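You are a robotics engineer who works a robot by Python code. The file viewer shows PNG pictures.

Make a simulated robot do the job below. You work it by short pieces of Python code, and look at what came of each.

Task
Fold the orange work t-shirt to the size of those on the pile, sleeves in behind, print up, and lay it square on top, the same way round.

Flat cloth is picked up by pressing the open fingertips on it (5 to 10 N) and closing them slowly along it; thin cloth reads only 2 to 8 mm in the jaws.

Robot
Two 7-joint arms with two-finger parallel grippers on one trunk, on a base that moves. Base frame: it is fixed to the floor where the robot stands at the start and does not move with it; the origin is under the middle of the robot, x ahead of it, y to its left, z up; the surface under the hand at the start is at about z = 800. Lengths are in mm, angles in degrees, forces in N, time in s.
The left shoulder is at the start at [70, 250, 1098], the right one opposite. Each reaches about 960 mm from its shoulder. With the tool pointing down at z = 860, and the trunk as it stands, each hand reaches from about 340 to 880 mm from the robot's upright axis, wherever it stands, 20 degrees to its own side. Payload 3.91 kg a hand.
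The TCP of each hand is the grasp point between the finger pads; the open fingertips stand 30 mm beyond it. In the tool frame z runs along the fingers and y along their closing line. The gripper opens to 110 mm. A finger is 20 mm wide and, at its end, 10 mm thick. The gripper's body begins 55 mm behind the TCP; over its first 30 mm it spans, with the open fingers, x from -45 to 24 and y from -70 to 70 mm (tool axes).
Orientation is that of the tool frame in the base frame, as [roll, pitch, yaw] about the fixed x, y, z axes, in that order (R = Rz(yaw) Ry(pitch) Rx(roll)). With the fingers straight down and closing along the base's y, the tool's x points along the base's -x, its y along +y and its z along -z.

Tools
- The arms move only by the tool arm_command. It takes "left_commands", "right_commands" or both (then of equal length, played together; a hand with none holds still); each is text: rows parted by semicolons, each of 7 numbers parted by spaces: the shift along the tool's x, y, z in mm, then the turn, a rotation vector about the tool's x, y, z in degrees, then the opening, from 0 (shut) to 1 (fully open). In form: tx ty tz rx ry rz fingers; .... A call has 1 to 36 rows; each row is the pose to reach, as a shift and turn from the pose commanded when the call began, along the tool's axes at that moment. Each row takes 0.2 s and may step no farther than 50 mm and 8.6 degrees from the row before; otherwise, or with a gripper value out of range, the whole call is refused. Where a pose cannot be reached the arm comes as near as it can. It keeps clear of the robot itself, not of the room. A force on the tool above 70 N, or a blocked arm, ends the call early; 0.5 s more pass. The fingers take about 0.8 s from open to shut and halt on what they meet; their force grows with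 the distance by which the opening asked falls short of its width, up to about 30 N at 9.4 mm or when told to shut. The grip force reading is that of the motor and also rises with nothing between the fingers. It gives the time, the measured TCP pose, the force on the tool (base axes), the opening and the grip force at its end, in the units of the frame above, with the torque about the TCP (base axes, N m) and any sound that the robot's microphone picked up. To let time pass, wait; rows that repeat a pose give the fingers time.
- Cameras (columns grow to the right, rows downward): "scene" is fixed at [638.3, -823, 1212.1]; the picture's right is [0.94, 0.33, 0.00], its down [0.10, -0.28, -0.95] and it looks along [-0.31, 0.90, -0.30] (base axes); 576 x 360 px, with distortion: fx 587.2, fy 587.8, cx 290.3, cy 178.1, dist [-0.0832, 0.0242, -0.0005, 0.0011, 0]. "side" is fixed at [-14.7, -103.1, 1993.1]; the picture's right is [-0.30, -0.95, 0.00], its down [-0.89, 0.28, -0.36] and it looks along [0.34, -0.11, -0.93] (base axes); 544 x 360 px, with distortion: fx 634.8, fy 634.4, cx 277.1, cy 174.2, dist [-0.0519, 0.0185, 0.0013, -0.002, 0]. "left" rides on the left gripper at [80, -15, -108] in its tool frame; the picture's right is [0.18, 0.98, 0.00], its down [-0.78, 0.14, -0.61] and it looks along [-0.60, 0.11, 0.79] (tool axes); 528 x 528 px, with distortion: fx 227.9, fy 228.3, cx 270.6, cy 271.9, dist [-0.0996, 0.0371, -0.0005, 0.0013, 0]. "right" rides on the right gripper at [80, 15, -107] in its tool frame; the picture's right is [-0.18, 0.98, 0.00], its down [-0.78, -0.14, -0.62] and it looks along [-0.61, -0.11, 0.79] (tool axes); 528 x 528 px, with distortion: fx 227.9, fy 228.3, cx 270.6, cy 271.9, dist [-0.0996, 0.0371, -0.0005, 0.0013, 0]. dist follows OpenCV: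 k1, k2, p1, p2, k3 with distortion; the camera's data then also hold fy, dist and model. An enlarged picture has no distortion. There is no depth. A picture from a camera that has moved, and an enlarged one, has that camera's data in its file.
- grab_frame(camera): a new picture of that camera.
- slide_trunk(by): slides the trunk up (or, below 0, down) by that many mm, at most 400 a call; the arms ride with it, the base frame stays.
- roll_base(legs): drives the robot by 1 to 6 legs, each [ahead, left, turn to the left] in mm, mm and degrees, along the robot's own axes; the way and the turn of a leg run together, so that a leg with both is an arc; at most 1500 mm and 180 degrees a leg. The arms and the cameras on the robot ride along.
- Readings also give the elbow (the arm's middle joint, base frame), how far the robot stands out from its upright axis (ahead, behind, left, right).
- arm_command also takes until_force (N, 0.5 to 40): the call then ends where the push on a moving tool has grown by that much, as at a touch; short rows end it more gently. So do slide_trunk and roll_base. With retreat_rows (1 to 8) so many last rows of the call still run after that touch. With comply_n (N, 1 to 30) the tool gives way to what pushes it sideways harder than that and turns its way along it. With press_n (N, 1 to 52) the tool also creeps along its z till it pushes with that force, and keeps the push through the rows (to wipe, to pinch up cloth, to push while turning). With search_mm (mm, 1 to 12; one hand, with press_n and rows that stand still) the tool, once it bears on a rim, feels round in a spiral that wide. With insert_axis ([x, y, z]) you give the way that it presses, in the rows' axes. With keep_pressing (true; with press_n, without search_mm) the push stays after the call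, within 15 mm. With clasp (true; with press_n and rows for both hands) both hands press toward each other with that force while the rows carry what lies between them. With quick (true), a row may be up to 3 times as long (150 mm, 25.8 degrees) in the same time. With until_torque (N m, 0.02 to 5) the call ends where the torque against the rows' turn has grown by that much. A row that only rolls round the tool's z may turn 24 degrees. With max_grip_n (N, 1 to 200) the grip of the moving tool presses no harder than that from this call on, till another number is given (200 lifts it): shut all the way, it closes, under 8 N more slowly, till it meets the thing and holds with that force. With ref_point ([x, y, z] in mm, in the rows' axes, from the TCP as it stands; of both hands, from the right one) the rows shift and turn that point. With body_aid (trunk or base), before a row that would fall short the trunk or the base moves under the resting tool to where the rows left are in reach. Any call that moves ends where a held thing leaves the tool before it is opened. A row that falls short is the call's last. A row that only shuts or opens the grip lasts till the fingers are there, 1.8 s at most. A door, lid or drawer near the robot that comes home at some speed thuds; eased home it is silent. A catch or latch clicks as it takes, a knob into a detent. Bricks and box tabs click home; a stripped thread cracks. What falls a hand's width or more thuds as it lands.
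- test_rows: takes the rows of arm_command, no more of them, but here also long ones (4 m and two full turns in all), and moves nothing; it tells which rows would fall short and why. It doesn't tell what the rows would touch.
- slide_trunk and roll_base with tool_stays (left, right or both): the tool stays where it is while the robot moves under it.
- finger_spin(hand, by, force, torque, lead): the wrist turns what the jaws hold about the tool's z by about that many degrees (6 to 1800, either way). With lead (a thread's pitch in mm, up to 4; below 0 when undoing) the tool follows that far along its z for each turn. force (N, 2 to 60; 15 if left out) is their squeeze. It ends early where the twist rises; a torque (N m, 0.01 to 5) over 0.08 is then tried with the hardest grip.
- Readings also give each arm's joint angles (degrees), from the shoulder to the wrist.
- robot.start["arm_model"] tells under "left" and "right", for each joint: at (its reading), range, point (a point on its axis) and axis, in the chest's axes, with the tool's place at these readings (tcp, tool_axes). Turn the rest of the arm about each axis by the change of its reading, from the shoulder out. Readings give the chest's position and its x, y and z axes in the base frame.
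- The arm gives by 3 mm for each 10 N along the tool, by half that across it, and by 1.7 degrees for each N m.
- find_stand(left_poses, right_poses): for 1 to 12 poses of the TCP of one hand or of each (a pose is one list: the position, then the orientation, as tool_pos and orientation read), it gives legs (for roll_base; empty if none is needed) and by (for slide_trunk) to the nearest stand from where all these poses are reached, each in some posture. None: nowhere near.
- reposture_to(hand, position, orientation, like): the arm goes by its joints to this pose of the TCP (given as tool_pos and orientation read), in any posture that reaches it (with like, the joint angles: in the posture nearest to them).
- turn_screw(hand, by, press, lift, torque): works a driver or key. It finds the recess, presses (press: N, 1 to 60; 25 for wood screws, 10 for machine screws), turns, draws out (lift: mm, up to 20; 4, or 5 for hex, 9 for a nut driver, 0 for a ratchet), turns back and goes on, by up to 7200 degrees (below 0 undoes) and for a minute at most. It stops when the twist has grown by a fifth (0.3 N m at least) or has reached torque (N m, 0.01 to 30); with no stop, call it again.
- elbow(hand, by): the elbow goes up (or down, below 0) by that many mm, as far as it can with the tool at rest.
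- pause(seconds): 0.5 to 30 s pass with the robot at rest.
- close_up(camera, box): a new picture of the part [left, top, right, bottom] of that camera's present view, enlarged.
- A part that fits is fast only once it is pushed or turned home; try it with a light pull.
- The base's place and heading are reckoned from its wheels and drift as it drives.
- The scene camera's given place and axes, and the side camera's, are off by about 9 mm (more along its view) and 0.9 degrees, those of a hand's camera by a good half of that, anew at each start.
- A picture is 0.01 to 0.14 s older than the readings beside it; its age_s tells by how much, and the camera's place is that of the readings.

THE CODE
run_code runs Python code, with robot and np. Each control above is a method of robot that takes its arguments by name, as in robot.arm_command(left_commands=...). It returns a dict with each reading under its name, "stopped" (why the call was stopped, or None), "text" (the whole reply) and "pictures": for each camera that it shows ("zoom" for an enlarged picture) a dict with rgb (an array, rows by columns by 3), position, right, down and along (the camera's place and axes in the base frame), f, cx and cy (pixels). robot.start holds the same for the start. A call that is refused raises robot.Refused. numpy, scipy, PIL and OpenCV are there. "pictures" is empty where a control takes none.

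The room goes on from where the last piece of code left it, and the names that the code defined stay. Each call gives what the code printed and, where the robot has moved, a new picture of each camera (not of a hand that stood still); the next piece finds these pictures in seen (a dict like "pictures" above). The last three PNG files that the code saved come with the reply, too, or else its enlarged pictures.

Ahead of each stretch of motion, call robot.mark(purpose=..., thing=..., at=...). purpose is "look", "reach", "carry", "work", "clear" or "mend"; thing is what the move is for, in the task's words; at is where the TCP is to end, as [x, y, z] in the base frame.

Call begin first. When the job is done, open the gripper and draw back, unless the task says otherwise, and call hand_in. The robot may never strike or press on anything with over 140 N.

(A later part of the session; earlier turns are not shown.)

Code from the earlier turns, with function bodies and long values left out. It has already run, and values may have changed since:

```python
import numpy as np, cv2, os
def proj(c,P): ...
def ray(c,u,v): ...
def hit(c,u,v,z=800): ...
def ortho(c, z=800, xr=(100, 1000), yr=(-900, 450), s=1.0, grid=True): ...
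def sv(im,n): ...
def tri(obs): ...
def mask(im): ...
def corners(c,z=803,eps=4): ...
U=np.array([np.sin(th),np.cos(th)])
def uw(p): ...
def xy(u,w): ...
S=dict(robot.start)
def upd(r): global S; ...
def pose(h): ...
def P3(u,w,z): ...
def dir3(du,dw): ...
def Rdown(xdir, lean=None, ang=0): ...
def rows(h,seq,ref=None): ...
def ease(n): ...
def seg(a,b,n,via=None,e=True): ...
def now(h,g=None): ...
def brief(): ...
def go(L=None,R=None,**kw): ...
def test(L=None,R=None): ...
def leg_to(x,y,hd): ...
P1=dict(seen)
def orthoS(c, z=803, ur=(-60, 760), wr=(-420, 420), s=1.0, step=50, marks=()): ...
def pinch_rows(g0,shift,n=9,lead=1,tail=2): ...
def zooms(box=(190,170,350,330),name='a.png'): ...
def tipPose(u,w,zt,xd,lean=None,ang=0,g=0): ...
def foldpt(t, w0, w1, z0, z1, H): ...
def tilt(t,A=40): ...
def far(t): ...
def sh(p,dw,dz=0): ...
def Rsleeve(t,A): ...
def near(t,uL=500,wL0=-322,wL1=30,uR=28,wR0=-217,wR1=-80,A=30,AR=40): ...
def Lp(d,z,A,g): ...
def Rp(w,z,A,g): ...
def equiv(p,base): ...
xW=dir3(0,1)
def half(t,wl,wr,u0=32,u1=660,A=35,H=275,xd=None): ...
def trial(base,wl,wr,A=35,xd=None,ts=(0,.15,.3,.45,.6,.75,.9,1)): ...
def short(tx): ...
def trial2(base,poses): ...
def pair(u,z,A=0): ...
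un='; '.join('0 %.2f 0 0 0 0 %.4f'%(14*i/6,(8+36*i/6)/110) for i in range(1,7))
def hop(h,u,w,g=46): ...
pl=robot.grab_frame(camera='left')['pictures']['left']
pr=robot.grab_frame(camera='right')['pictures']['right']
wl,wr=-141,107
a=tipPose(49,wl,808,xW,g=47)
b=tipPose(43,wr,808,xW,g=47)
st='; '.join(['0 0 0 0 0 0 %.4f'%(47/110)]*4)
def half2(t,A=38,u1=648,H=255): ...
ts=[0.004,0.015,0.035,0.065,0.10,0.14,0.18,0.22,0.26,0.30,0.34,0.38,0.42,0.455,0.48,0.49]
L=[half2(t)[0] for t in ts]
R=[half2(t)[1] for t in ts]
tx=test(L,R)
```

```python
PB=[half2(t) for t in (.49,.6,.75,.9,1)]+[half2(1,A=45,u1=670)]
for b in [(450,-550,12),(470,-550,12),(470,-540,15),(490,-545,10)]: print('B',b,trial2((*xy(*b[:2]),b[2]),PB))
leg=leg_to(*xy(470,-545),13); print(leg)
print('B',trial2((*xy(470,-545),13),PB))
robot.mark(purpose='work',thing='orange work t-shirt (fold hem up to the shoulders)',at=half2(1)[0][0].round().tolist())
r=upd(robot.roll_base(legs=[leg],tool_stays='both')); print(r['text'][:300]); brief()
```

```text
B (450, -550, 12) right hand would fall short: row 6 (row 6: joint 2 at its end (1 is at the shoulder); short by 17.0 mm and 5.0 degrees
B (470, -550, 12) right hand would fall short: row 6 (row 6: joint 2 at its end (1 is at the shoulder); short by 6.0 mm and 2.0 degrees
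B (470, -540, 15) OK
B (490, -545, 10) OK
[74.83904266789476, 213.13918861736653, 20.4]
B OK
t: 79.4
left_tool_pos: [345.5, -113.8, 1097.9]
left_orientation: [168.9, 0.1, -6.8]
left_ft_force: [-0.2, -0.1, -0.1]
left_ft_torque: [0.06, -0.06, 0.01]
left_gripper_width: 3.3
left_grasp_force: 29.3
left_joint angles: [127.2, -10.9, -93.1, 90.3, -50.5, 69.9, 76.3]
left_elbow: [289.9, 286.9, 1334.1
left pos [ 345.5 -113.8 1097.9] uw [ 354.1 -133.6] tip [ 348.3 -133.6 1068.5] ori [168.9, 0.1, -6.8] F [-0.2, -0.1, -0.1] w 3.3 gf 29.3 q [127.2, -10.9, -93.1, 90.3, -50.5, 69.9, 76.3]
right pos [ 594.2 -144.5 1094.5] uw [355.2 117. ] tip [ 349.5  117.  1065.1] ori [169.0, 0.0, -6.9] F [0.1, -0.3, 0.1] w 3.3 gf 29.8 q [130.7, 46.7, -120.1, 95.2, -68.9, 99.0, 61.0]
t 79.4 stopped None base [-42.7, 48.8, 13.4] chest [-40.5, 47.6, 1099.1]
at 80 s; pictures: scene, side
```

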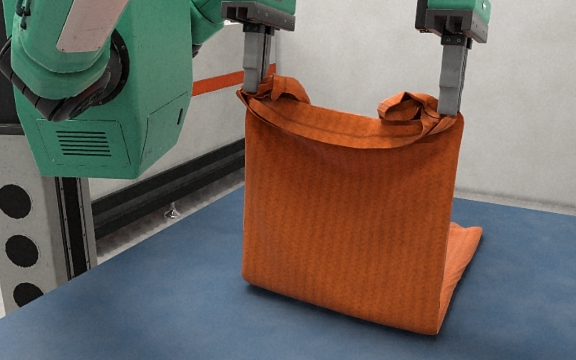

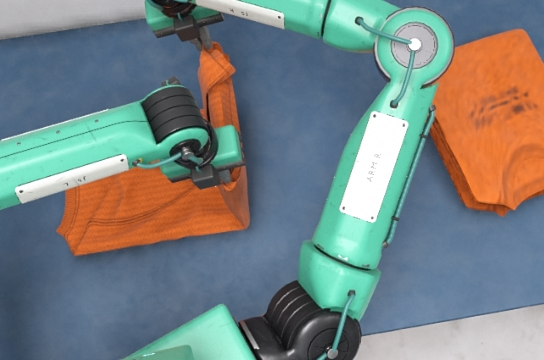

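```python
ts=[0.50,0.525,0.56,0.60,0.64,0.68,0.72,0.76,0.80,0.84,0.875,0.91,0.94,0.965,0.985,0.995,1.0]
L=[half2(t,A=42,u1=640)[0] for t in ts];R=[half2(t,A=42,u1=640)[1] for t in ts]
tx=test(L,R);print(tx)
if 'every row' in tx:
    robot.mark(purpose='work',thing='orange work t-shirt (fold hem up to the shoulders)',at=L[-1][0].round().tolist())
    r=go(L,R); brief()
    sv(orthoS(robot.grab_frame(camera='side')['pictures']['side'],s=2,z=815,ur=(250,760),wr=(-220,220)),'a.png')
    r=robot.close_up(camera='scene',box=[240,150,540,360]); sv(cv2.resize(r['pictures']['zoom']['rgb'],None,fx=2,fy=2,interpolation=cv2.INTER_CUBIC),'b.png')
```

```text
every row is in reach
left pos [385.6 187.2 854.7] uw [ 657.8 -132. ] tip [ 637.7 -131.9  832.4] ori [138.1, -0.1, -7.1] F [-0.1, -0.1, 0.3] w 3.3 gf 30.2 q [89.6, 40.7, -105.6, 116.0, -65.1, 44.1, 38.6]
right pos [638.  162.1 854.2] uw [664.9 121.5] tip [644.9 121.4 831.9] ori [138.0, 0.0, -7.5] F [0.1, -0.7, 0.2] w 3.3 gf 30.0 q [93.9, -11.6, -128.3, 37.9, -74.0, 108.0, 63.2]
t 84.7 stopped None base [-42.7, 48.8, 13.4] chest [-40.4, 51.3, 1097.9]
at 85 s; pictures: scene, right, left, side, a.png, b.png
```

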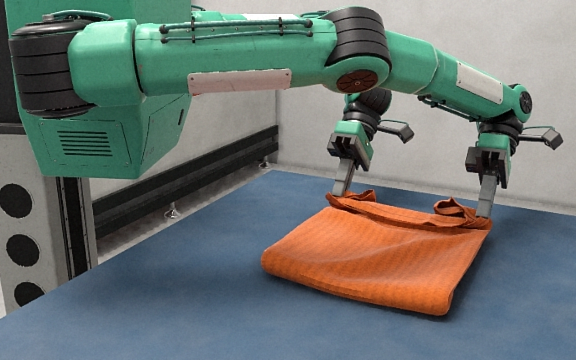

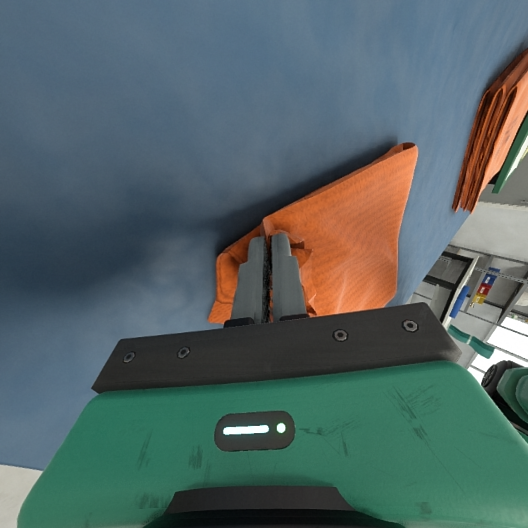

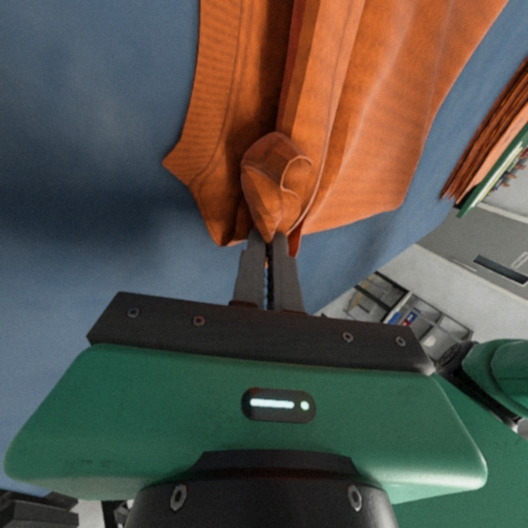

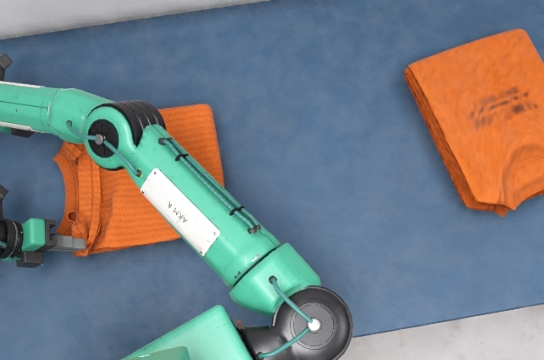

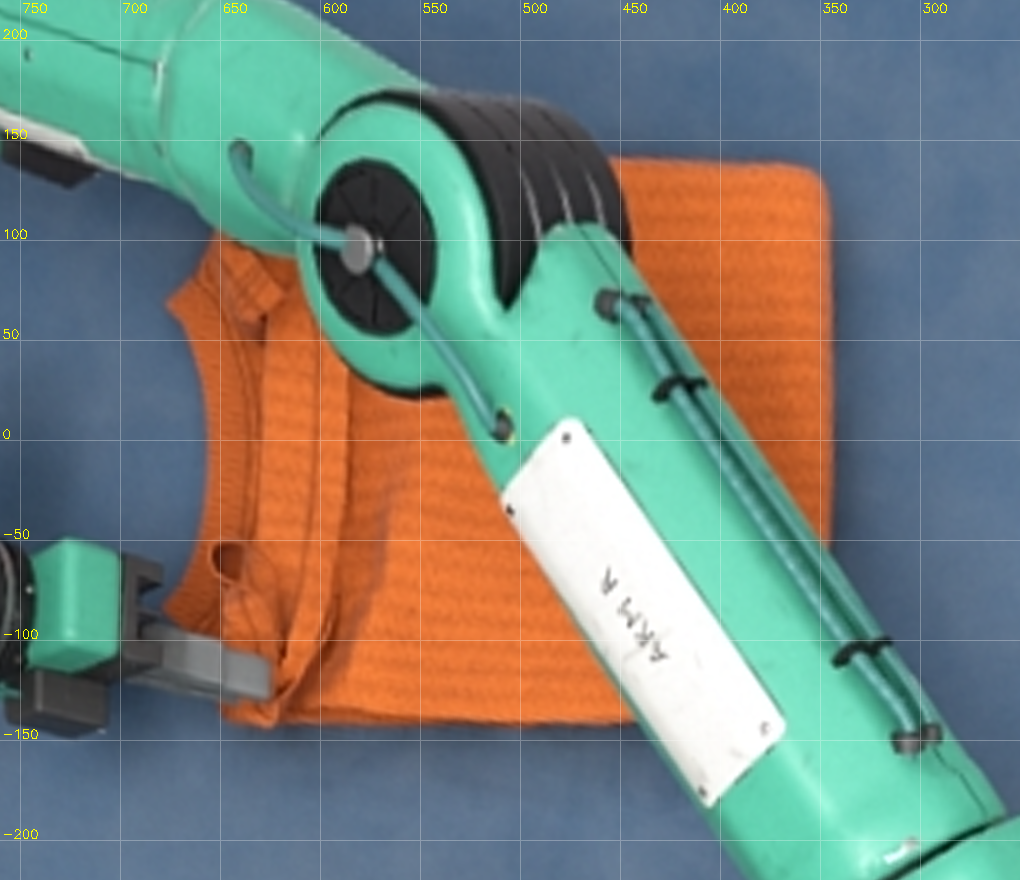

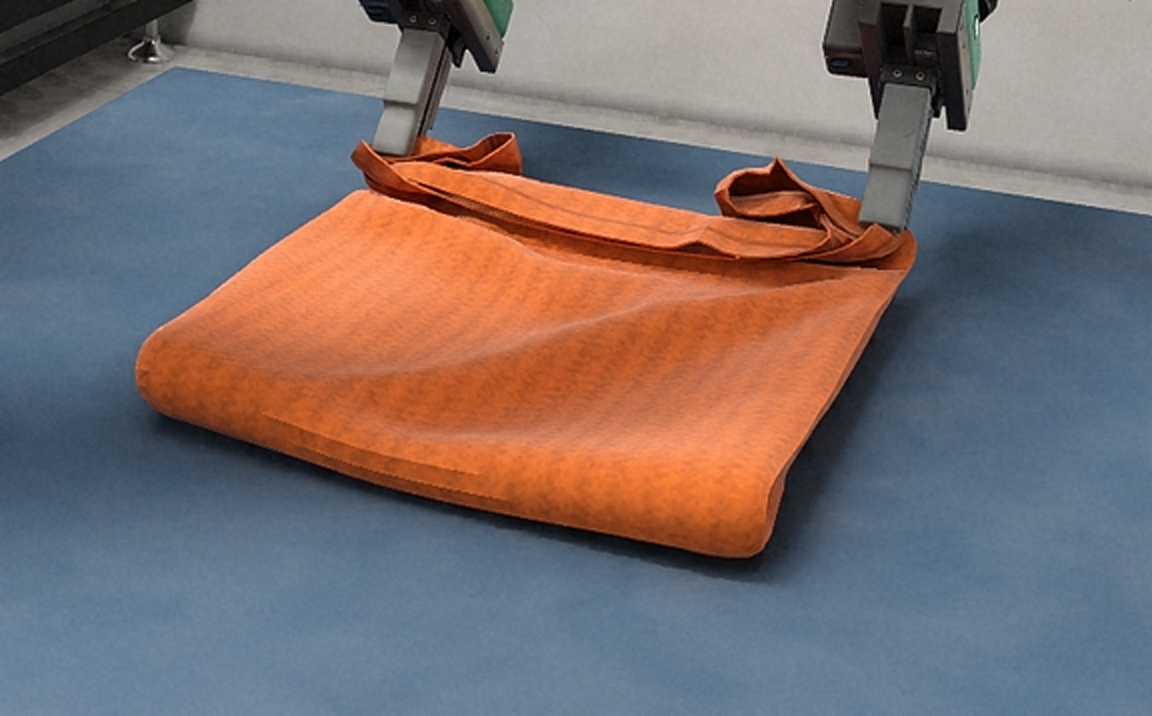

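```python
def rel(d,z,A,g): return tipPose(637.7+d,-132,z,xW,dir3(-1,0),A,g),tipPose(645+d,121.4,z,xW,dir3(-1,0),A,g)
Q=[rel(0,832,42,10),rel(1,834,41,20),rel(4,836,38,26),rel(14,838,32,28),rel(28,842,25,30),rel(40,856,17,34),rel(42,880,10,40),rel(30,905,4,48),rel(5,922,0,56)]
L=[q[0] for q in Q];R=[q[1] for q in Q]
tx=test(L,R);print(tx)
if 'every row' in tx:
    robot.mark(purpose='clear',thing='orange work t-shirt',at=L[-1][0].round().tolist())
    r=go(L,R); brief()
    r=robot.close_up(camera='scene',box=[240,150,540,360]); sv(cv2.resize(r['pictures']['zoom']['rgb'],None,fx=2,fy=2,interpolation=cv2.INTER_CUBIC),'b.png')
    pl=robot.grab_frame(camera='left')['pictures']['left']; pr=robot.grab_frame(camera='right')['pictures']['right']
    sv(np.hstack([orthoS(c,z=820,ur=(300,760),wr=(-200,200),s=1.7,step=50) for c in (pl,pr)]),'a.png')
```

```text
every row is in reach
left pos [384.9 173.  950.7] uw [ 643.6 -130.9] tip [ 643.6 -130.9  920.7] ori [-180.0, 0.0, -7.3] F [-0.5, 0.4, 0.0] w 56.1 gf 0.1 q [116.5, 20.1, -110.5, 116.7, -71.8, 70.1, 68.2]
right pos [636.3 147.5 952.4] uw [650.2 121.7] tip [650.2 121.8 922.4] ori [180.0, -0.2, -7.0] F [0.2, -0.5, 0.3] w 55.4 gf 0.1 q [108.0, 15.7, -112.9, 74.0, -68.4, 78.2, 73.0]
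t 87.2 stopped None base [-42.7, 48.8, 13.4] chest [-39.9, 51.0, 1098.5]
at 87 s; pictures: scene, right, left, side, b.png, a.png
```

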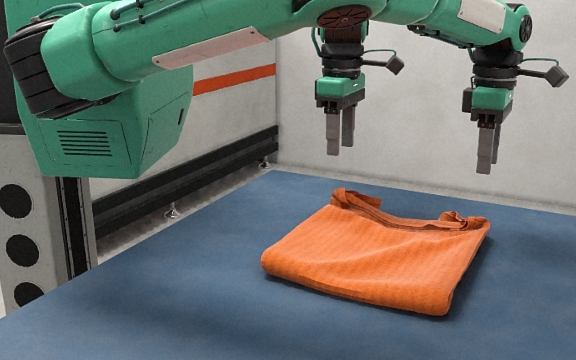

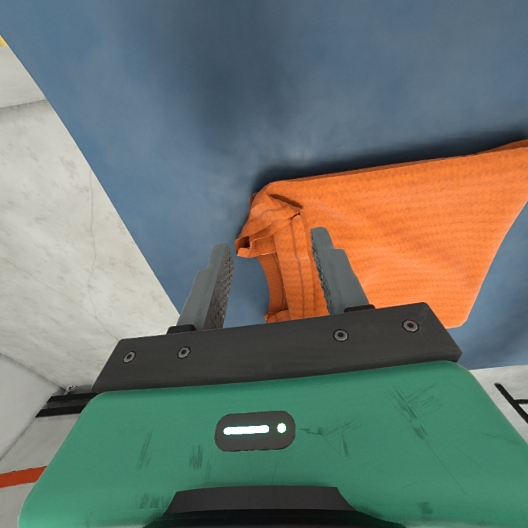

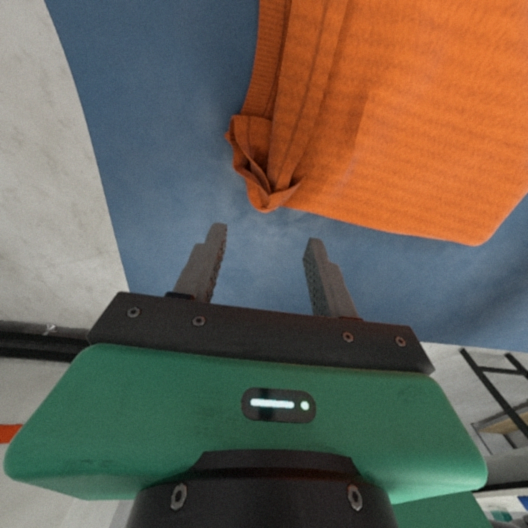

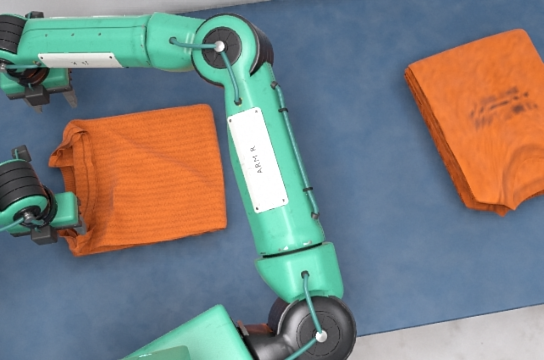

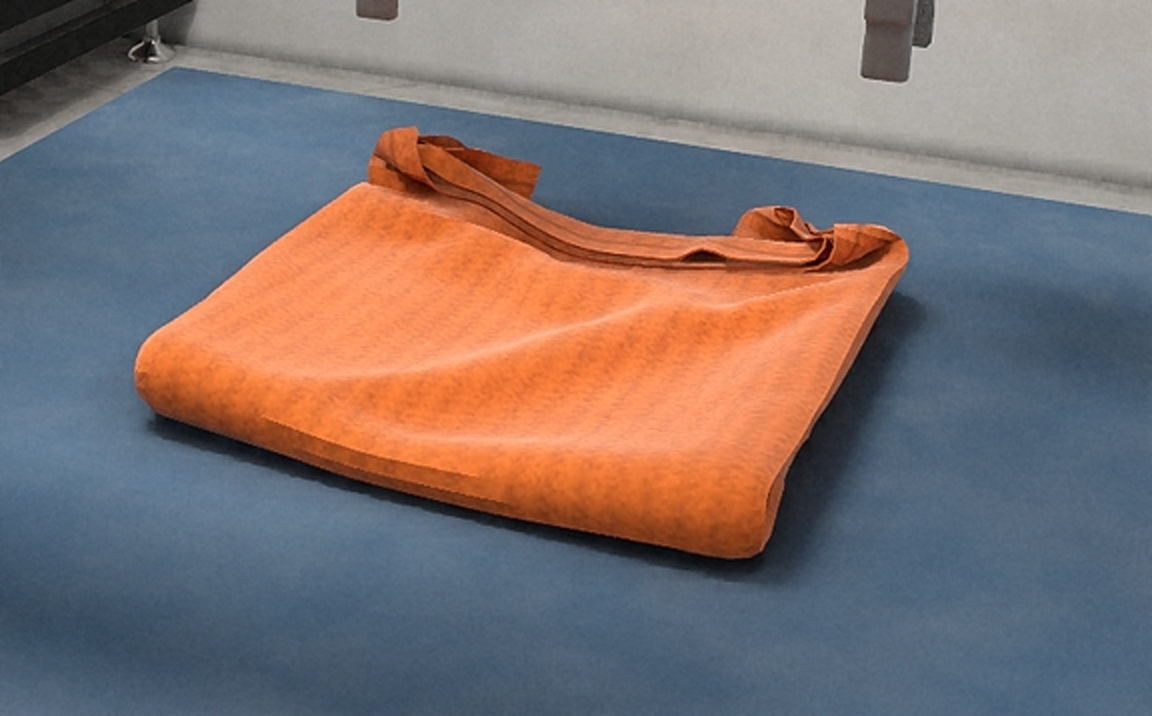

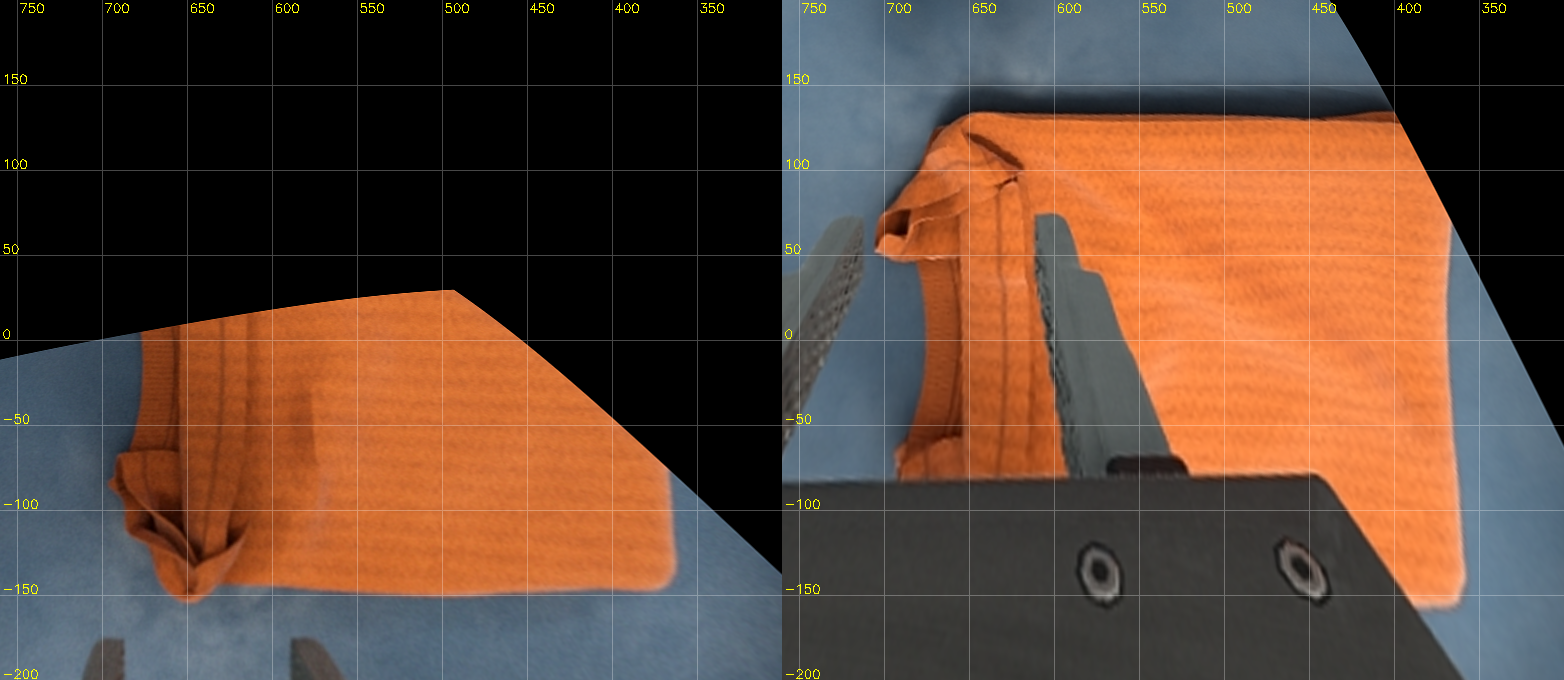

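```python
def tp(p,xd,lean=None,ang=0,g=0):
    R_=Rdown(xd,lean,ang); return (np.array(p,float)-R_.apply([0,0,30]),R_,g)
def hd(a): return np.array([np.cos(np.radians(a)),np.sin(np.radians(a)),0.])
def two(c,z,a,A=0,g=0,half=109):
    # a: heading of the line from the left hand to the right hand; fingers lean toward heading a-90
    c=np.r_[c[:2],z]; return tp(c-half*hd(a),hd(a),hd(a-90),A,g),tp(c+half*hd(a),hd(a),hd(a-90),A,g)
pc=np.array([398.,-705.]); pa=4.0
def lay(s,z,A): return two(pc+s*hd(pa)[:2],z,pa-90,A)
LAY=[lay(-230,1175,0),lay(-170,1130,10),lay(-90,1060,20),lay(0,970,32),lay(80,890,42),lay(133,868,45),lay(190,880,45)]
def up(p,dz): return (p[0]-np.array([0,0,dz]),p[1],p[2])
bx,by,bh=S['robot x, y, heading']
PICK=[two(xy(378,-9),900,-7.3),two(xy(400,-9),805,-7.3),two(xy(440,-9),900,-7.3),two(xy(480,-20),1000,-15)]
print('pick',short(test([p[0] for p in PICK],[p[1] for p in PICK])))
for base,dz in [((-110,-740,4),100),((-110,-740,4),160),((-80,-738,4),160),((-80,-738,4),220),((-90,-690,-8),160)]:
    mid=[two(np.array([bx,by])+470*hd(bh)[:2],1020,bh-50),two(np.array([bx,by])+380*hd(bh)[:2],1020,bh-80)]
    Ls=[m[0] for m in mid]+[equiv(up(p[0],dz),base) for p in LAY]; Rs=[m[1] for m in mid]+[equiv(up(p[1],dz),base) for p in LAY]
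    print(base,dz,short(test(Ls,Rs)))
```

```text
pick OK
(-110, -740, 4) 100 left hand would fall short: row 9 (row 9: joint 6 at its end (1 is at the shoulder); short by 52.0 mm and 0.0 degrees | right hand would fall short: row 9 (row 9: joint 3, 6 at its end (1 is at the shoulder); short by 48.0 mm and 0.0 degree
(-110, -740, 4) 160 left hand would fall short: row 8, 9 (row 8: joint 6 at its end (1 is at the shoulder); short by 6.0 mm and 0.0 degrees | right hand would fall short: row 8, 9 (row 8: joint 6 at its end (1 is at the shoulder); short by 6.0 mm and 0.0 degrees
(-80, -738, 4) 160 left hand would fall short: row 3, 9 (row 3: joint 4 at its end (1 is at the shoulder); short by 14.0 mm and 1.0 degrees | right hand would fall short: row 3, 9 (row 3: joint 4, 7 at its end (1 is at the shoulder); short by 16.0 mm and 1.0 deg
(-80, -738, 4) 220 left hand would fall short: row 3, 4, 9 (row 3: joint 4 at its end (1 is at the shoulder); short by 43.0 mm and 3.0 degr | right hand would fall short: row 3, 4, 9 (row 3: joint 4, 7 at its end (1 is at the shoulder); short by 44.0 mm and 3.0 
(-90, -690, -8) 160 left hand would fall short: row 3 (row 3: joint 4 at its end (1 is at the shoulder); short by 28.0 mm and 0.0 degrees | right hand would fall short: row 8, 9 (row 8: joint 6 at its end (1 is at the shoulder); short by 25.0 mm and 1.0 degree
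at 87 s; pictures: scene, side
```

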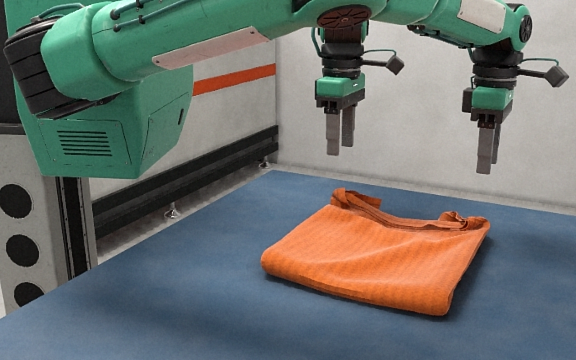

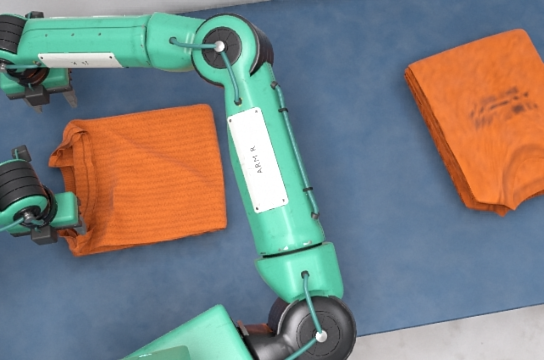

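```python
a=tipPose(380,-118,868,xW,g=62); b=tipPose(380,101,868,xW,g=62)
robot.mark(purpose='reach',thing='folded t-shirt (fold end)',at=a[0].round().tolist())
r=go(seg(now('left'),a,9,via=tipPose(470,-120,925,xW)[0]),seg(now('right'),b,9,via=tipPose(470,104,925,xW)[0])); brief()
pl=robot.grab_frame(camera='left')['pictures']['left']; pr=robot.grab_frame(camera='right')['pictures']['right']
sv(np.hstack([orthoS(pl,z=818,ur=(280,560),wr=(-240,20),s=2.5,step=20),orthoS(pr,z=818,ur=(280,560),wr=(-60,200),s=2.5,step=20)]),'a.png')
```

```text
left pos [363.1 -91.1 898.8] uw [ 378.8 -119. ] tip [ 378.7 -119.1  868.8] ori [179.7, 0.1, -7.3] F [-0.3, 0.2, 0.1] w 62.0 gf 0.0 q [110.9, -17.6, -106.5, 93.0, -69.8, 66.9, 82.8]
right pos [ 580.7 -118.6  898.6] uw [379.2 100.3] tip [379.2 100.3 868.6] ori [180.0, 0.1, -7.5] F [0.5, -0.3, 0.2] w 61.4 gf 0.0 q [113.4, 52.2, -122.3, 105.4, -79.7, 73.7, 68.6]
t 90.2 stopped None base [-42.7, 48.7, 13.4] chest [-40.2, 47.9, 1098.8]
at 90 s; pictures: scene, right, left, side, a.png
```

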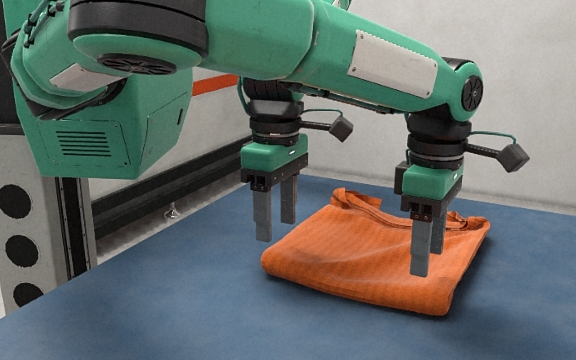

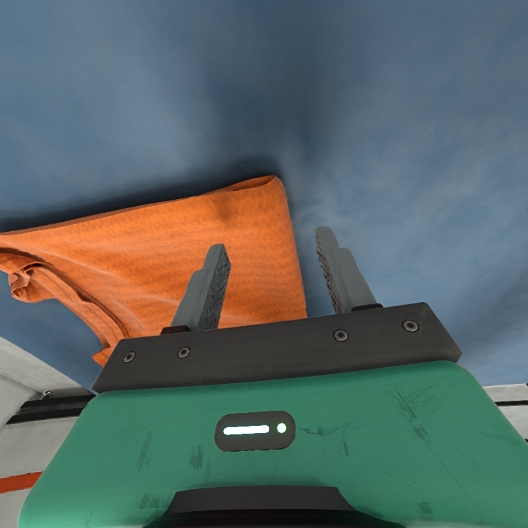

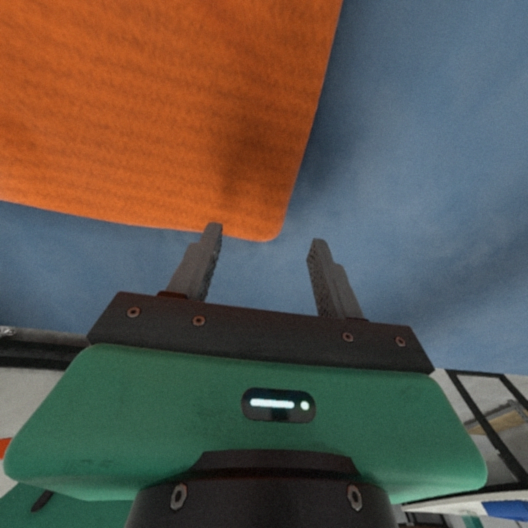

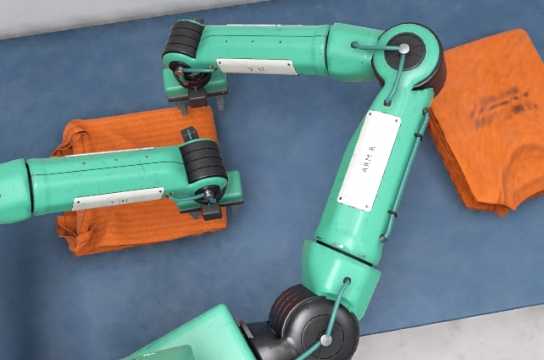

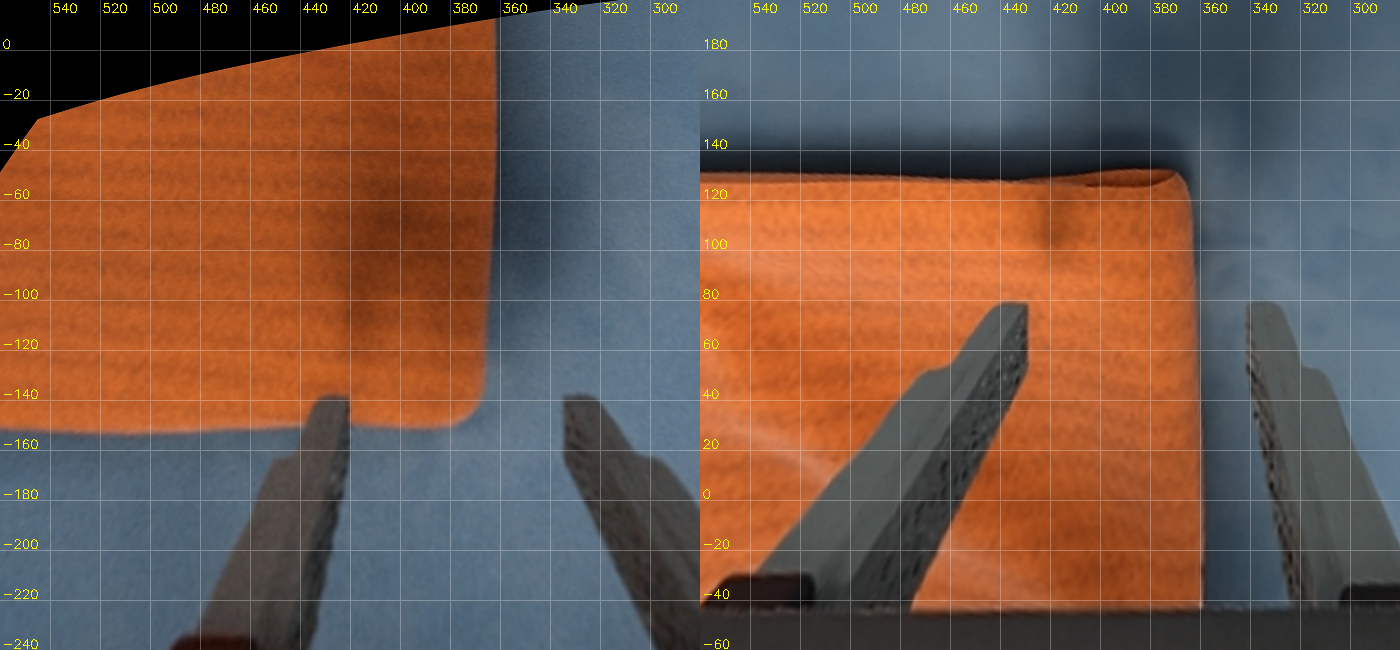

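```python
a=tipPose(377,-116,810,xW,g=62); b=tipPose(374,101,810,xW,g=62)
robot.mark(purpose='reach',thing='folded t-shirt (fold end)',at=P3(377,-116,835).round().tolist())
r=go(seg(now('left'),a,5),seg(now('right'),b,5))
robot.mark(purpose='work',thing='folded t-shirt (grip the fold end)',at=P3(402,-116,835).round().tolist())
st='; '.join(['0 0 0 0 0 0 %.4f'%(62/110)]*3)
r=upd(robot.arm_command(left_commands=st,right_commands=st,press_n=5)); brief()
r=upd(robot.arm_command(left_commands=pinch_rows(62,-27,n=11,tail=3),right_commands=pinch_rows(62,-27,n=11,tail=3),press_n=5)); brief()
zooms((170,130,370,330),'a.png')
r=robot.close_up(camera='scene',box=[240,150,540,360]); sv(cv2.resize(r['pictures']['zoom']['rgb'],None,fx=2,fy=2,interpolation=cv2.INTER_CUBIC),'b.png')
```

```text
left pos [365.  -93.9 839.2] uw [ 376.3 -116.8] tip [ 376.5 -116.7  809.2] ori [-179.7, -0.1, -7.4] F [-0.2, 1.0, 1.9] w 62.4 gf 0.6 q [105.3, -20.0, -111.4, 91.2, -74.9, 64.1, 84.2]
right pos [ 580.6 -123.5  839.3] uw [374.3 100.9] tip [374.5 100.9 809.3] ori [-179.8, 0.0, -7.5] F [0.6, -0.5, 4.4] w 61.4 gf 0.0 q [107.2, 52.1, -123.3, 104.6, -84.5, 68.4, 69.3]
t 92.5 stopped None base [-42.7, 48.8, 13.4] chest [-40.7, 47.7, 1098.9]
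left pos [369.  -67.7 837.7] uw [ 402.8 -116.1] tip [ 403.  -116.1  807.7] ori [-179.7, -0.1, -7.4] F [0.4, -1.7, 5.4] w 8.9 gf 11.3 q [105.6, -16.6, -112.3, 94.4, -75.8, 63.1, 84.0]
right pos [583.8 -97.3 838.9] uw [400.7 100.7] tip [400.6 100.6 808.9] ori [179.7, 0.2, -7.0] F [-1.2, -1.3, 3.9] w 8.2 gf 25.9 q [106.1, 48.4, -122.2, 103.0, -83.8, 68.6, 70.9]
t 96.1 stopped None base [-42.7, 48.7, 13.4] chest [-40.9, 47.8, 1099.0]
at 96 s; pictures: scene, right, left, side, a.png, b.png
```

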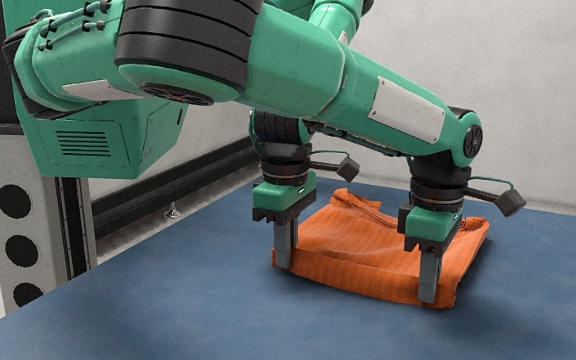

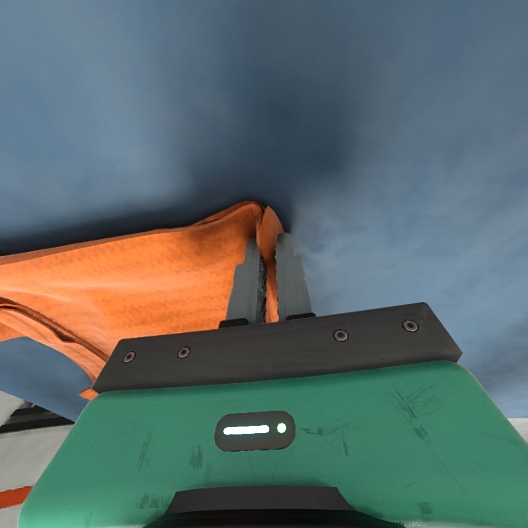

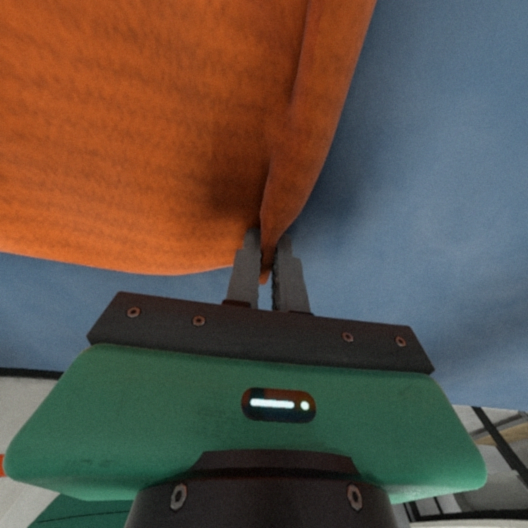

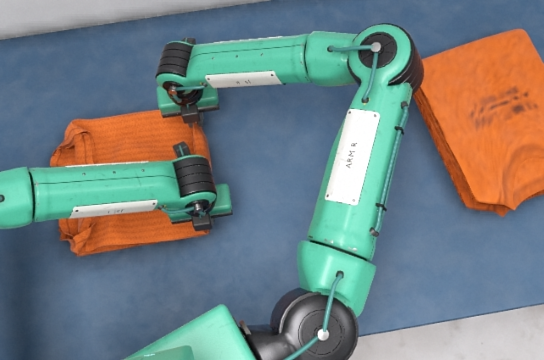

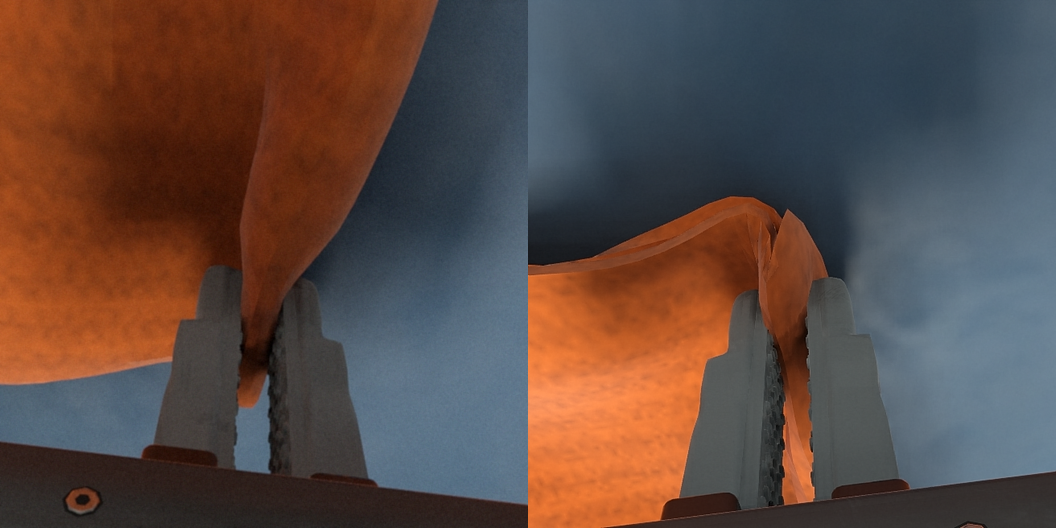

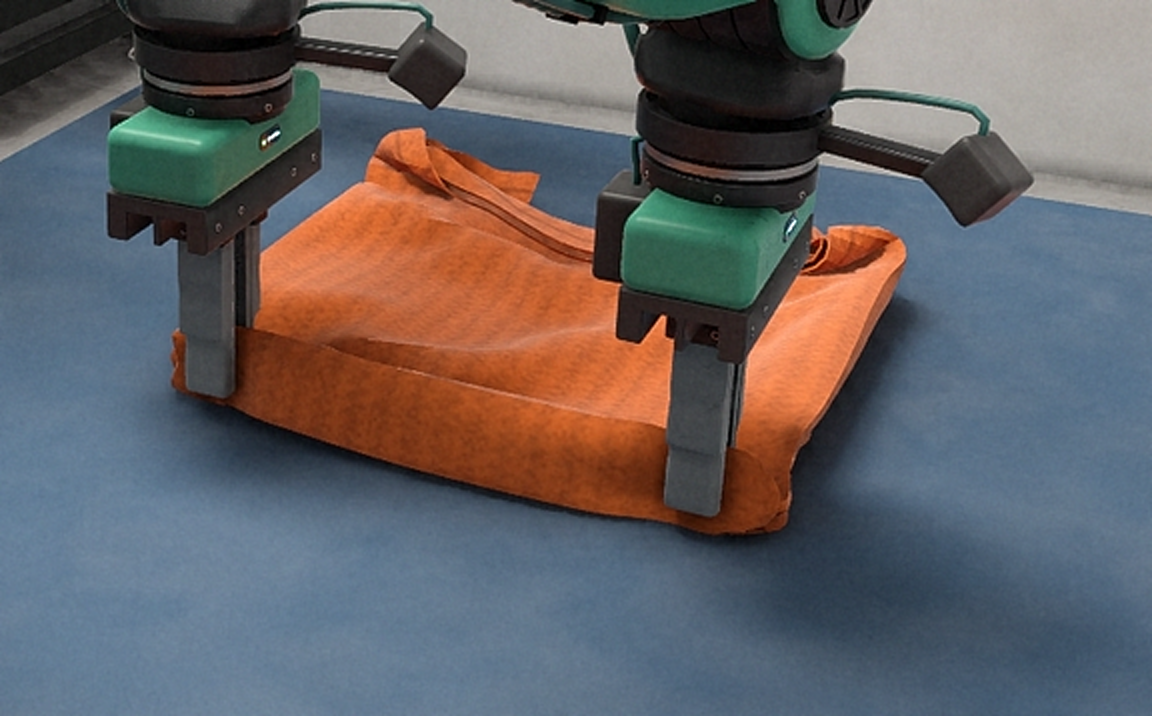

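```python
def lift(t):
    z=808+(1035-808)*t; u=402+130*(1-(1-t)**1.4)
    return tipPose(u+1,-116-1.5*min(1,4*t),z,xW),tipPose(u-1,100.7+1.5*min(1,4*t),z,xW)
ts=ease(12)
L=[lift(min(t,1))[0] for t in ts];R=[lift(min(t,1))[1] for t in ts]
tx=test(L,R);print(tx)
if 'every row' in tx:
    robot.mark(purpose='carry',thing='folded t-shirt',at=(L[-1][0]+[0,0,140]).round().tolist())
    r=go(L,R); brief()
    if not S['stopped'] and min(S['left_gripper_width'],S['right_gripper_width'])>3:
        r=upd(robot.slide_trunk(by=140)); brief()
    r=robot.close_up(camera='scene',box=[180,0,540,360]); sv(cv2.resize(r['pictures']['zoom']['rgb'],None,fx=2,fy=2,interpolation=cv2.INTER_CUBIC),'b.png')
```

```text
every row is in reach
left pos [ 384.5   63.2 1063. ] uw [ 534.6 -117.4] tip [ 534.5 -117.4 1033. ] ori [179.7, 0.1, -7.3] F [0.7, 0.0, -0.6] w 8.6 gf 9.9 q [121.4, 7.7, -97.1, 104.1, -60.1, 80.4, 71.3]
right pos [ 601.6   32.  1064.1] uw [531.3 101.9] tip [ 531.3  101.9 1034.1] ori [180.0, 0.0, -7.5] F [-0.9, 0.1, -0.4] w 7.9 gf 25.6 q [119.4, 31.9, -109.9, 88.9, -65.5, 87.4, 72.9]
t 99.0 stopped None base [-42.7, 48.8, 13.4] chest [-40.1, 49.2, 1098.9]
left pos [ 385.7   63.4 1202.2] uw [ 535.  -116.2] tip [ 534.8 -116.3 1172.2] ori [179.7, 0.2, -7.3] F [0.8, 0.0, -0.4] w 8.6 gf 10.1 q [121.8, 7.6, -97.5, 104.1, -59.8, 80.0, 71.0]
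right pos [ 602.4   30.9 1202.9] uw [530.3 102.9] tip [ 530.3  102.8 1172.9] ori [180.0, 0.1, -7.6] F [-0.6, 0.2, -0.7] w 7.9 gf 25.4 q [119.5, 32.0, -110.0, 89.0, -65.4, 87.3, 72.9]
t 101.6 stopped None base [-42.7, 48.7, 13.4] chest [-39.2, 49.3, 1238.6]
at 102 s; pictures: scene, right, left, side, b.png
```

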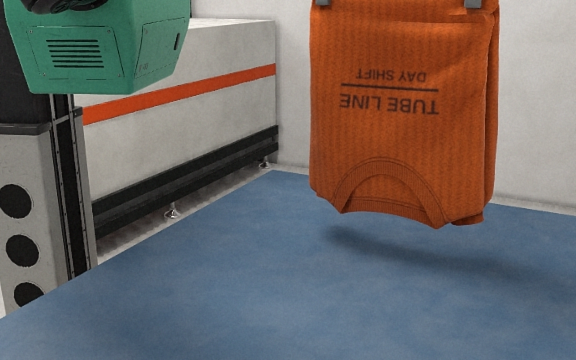

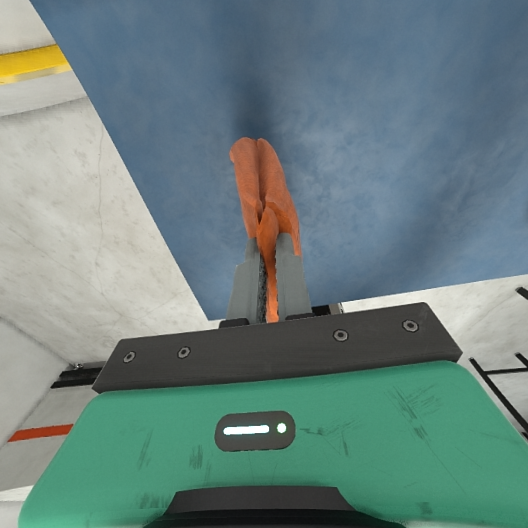

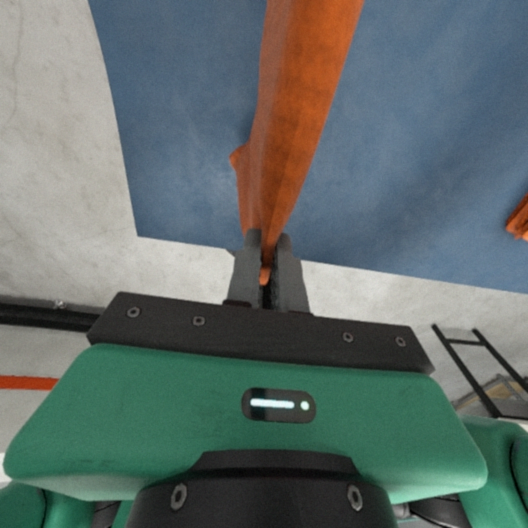

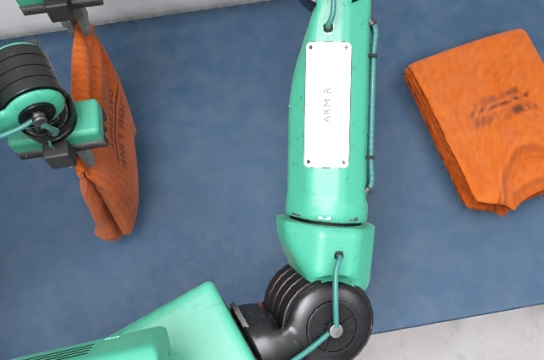

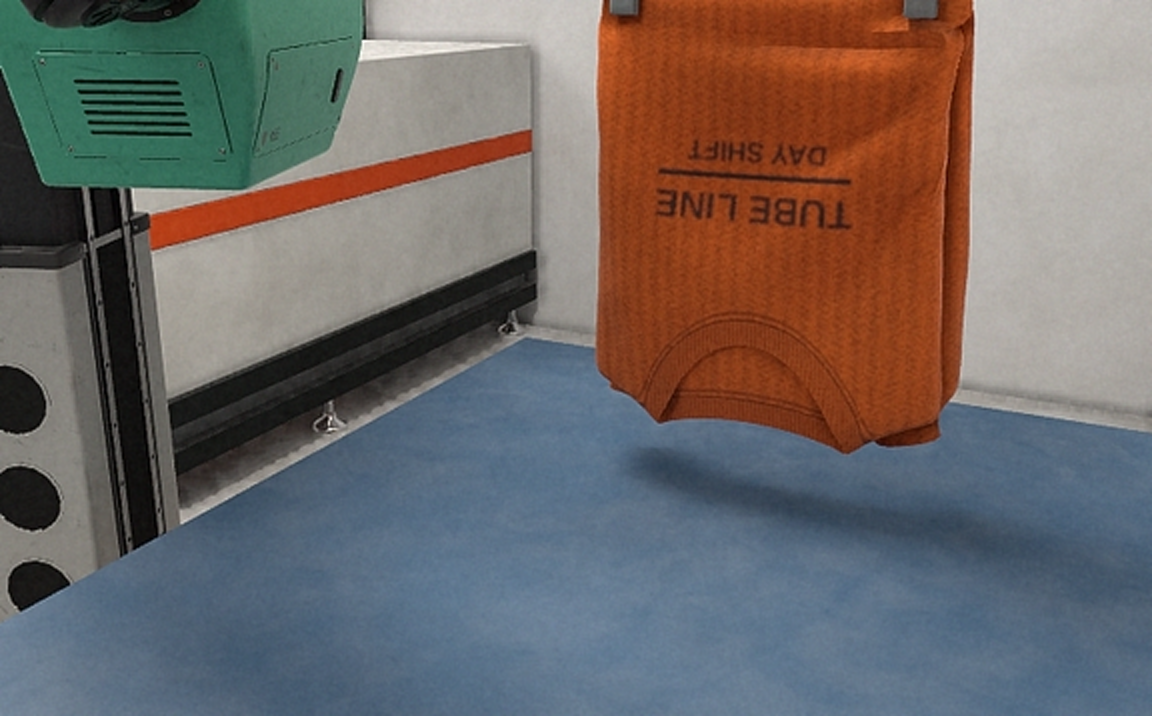

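```python
Zh=r['pictures']['zoom']
def hitu(c,u_,v_,u0):
    d=ray(c,u_,v_);o=np.array(c['position']); t=(u0-uw(o)[0])/(d[:2]@U); p=o+d*t; return np.r_[uw(p),p[2]].round(1)
u0=hitu(Zh,625/2,15/2,520)
for n,(a_,b_) in dict(tipL=(625,15),tipR=(921,19),colL=(658,422),colR=(848,454),shL=(598,370),shR=(943,410),sideL=(598,200),sideR=(952,200)).items(): print(n,hitu(Zh,a_/2,b_/2,520),hitu(Zh,a_/2,b_/2,560))
bx,by,bh=S['robot x, y, heading']
pL,_=pose('left');pR,_=pose('right'); c0=(pL+pR)[:2]/2; HALF=np.linalg.norm((pL-pR)[:2])/2; print(c0,HALF)
c1=np.array([bx,by])+340*hd(bh)[:2]
def turn(t): return two(c0+(c1-c0)*t,1175,-7.3+(bh-90+7.3)*t,half=HALF)
T=[turn(min(t,1)) for t in ease(20)]
print(short(test([q[0] for q in T],[q[1] for q in T])))
def lay(s,z,A,g=0): return two(pc+s*hd(pa)[:2],z,pa-90,A,g,half=HALF)
LAY=[lay(-215,1150,0),lay(-170,1130,10),lay(-90,1060,20),lay(0,970,32),lay(80,890,40),lay(135,868,40),lay(190,875,28)]
for base in [(-110,-740,4),(-95,-739,4),(-80,-738,4),(-60,-737,4)]:
    print(base,short(test([T[10][0],T[-1][0]]+[equiv(p[0],base) for p in LAY],[T[10][1],T[-1][1]]+[equiv(p[1],base) for p in LAY])))
```

```text
tipL [ 520.  -113.  1196.9] [ 560.  -130.3 1196.2]
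tipR [ 520.   105.  1195.9] [ 560.    98.2 1195.2]
colL [520.  -77.3 873.6] [560.  -92.9 857.4]
colR [520.   79.9 874. ] [560.   71.9 857.7]
shL [ 520.  -132.4  910.9] [ 560.  -150.6  896.4]
shR [520.  145.9 920.9] [560.  141.1 906.9]
sideL [ 520.  -134.  1054.3] [ 560.  -152.3 1046.8]
sideR [ 520.   137.1 1075.2] [ 560.   131.8 1068.6]
[494.05  47.15] 109.56178622129158
OK
(-110, -740, 4) OK
(-95, -739, 4) OK
(-80, -738, 4) left hand would fall short: row 3 (row 3: joint 4 at its end (1 is at the shoulder); short by 6.0 mm and 0.0 degrees | right hand would fall short: row 3 (row 3: joint 4, 7 at its end (1 is at the shoulder); short by 7.0 mm and 0.0 degrees
(-60, -737, 4) left hand would fall short: row 3 (row 3: joint 4 at its end (1 is at the shoulder); short by 24.0 mm and 0.0 degrees | right hand would fall short: row 3 (row 3: joint 4, 7 at its end (1 is at the shoulder); short by 25.0 mm and 0.0 degree
at 102 s; pictures: scene, side
```

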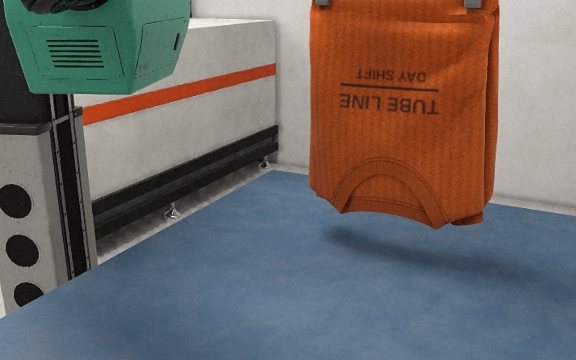

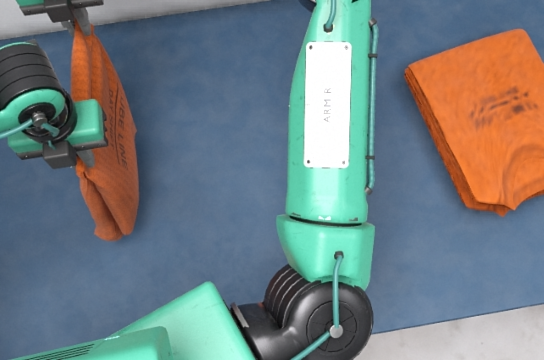

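```python
c=P1['right']
sv(cv2.resize(c['rgb'][200:420,0:220],None,fx=4,fy=4,interpolation=cv2.INTER_CUBIC),'a.png')
for px in [(0,272),(50,310),(97,350),(0,385),(0,236),(0,255)]:
    d=ray(c,*px); print(px,d.round(2),'z0',uw(hit(c,*px,0)).round(),'z800',uw(hit(c,*px,800)).round())
print(uw(np.array([-100,-740])),uw(np.array([50,-1420])))
sv(orthoS(c,z=0,ur=(-2000,0),wr=(-1200,600),s=0.5,step=200),'b.png')
```

```text
(0, 272) [ 0.13 -0.87 -0.48] z0 [-2174.   442.] z800 [-766.   45.]
(50, 310) [ 0.28 -0.84 -0.46] z0 [-2149.   851.] z800 [-757.  175.]
(97, 350) [ 0.46 -0.78 -0.42] z0 [-2137.  1439.] z800 [-754.  361.]
(0, 385) [ 0.36 -0.9  -0.27] z0 [-3830.  1924.] z800 [-1291.   515.]
(0, 236) [ 0.05 -0.84 -0.54] z0 [-1898.   200.] z800 [-678.  -31.]
(0, 255) [ 0.09 -0.86 -0.51] z0 [-2035.   320.] z800 [-722.    7.]
[-323.63420257 -495.89706888] [-979.06273224 -260.70896864]
at 102 s; pictures: a.png, b.png
```

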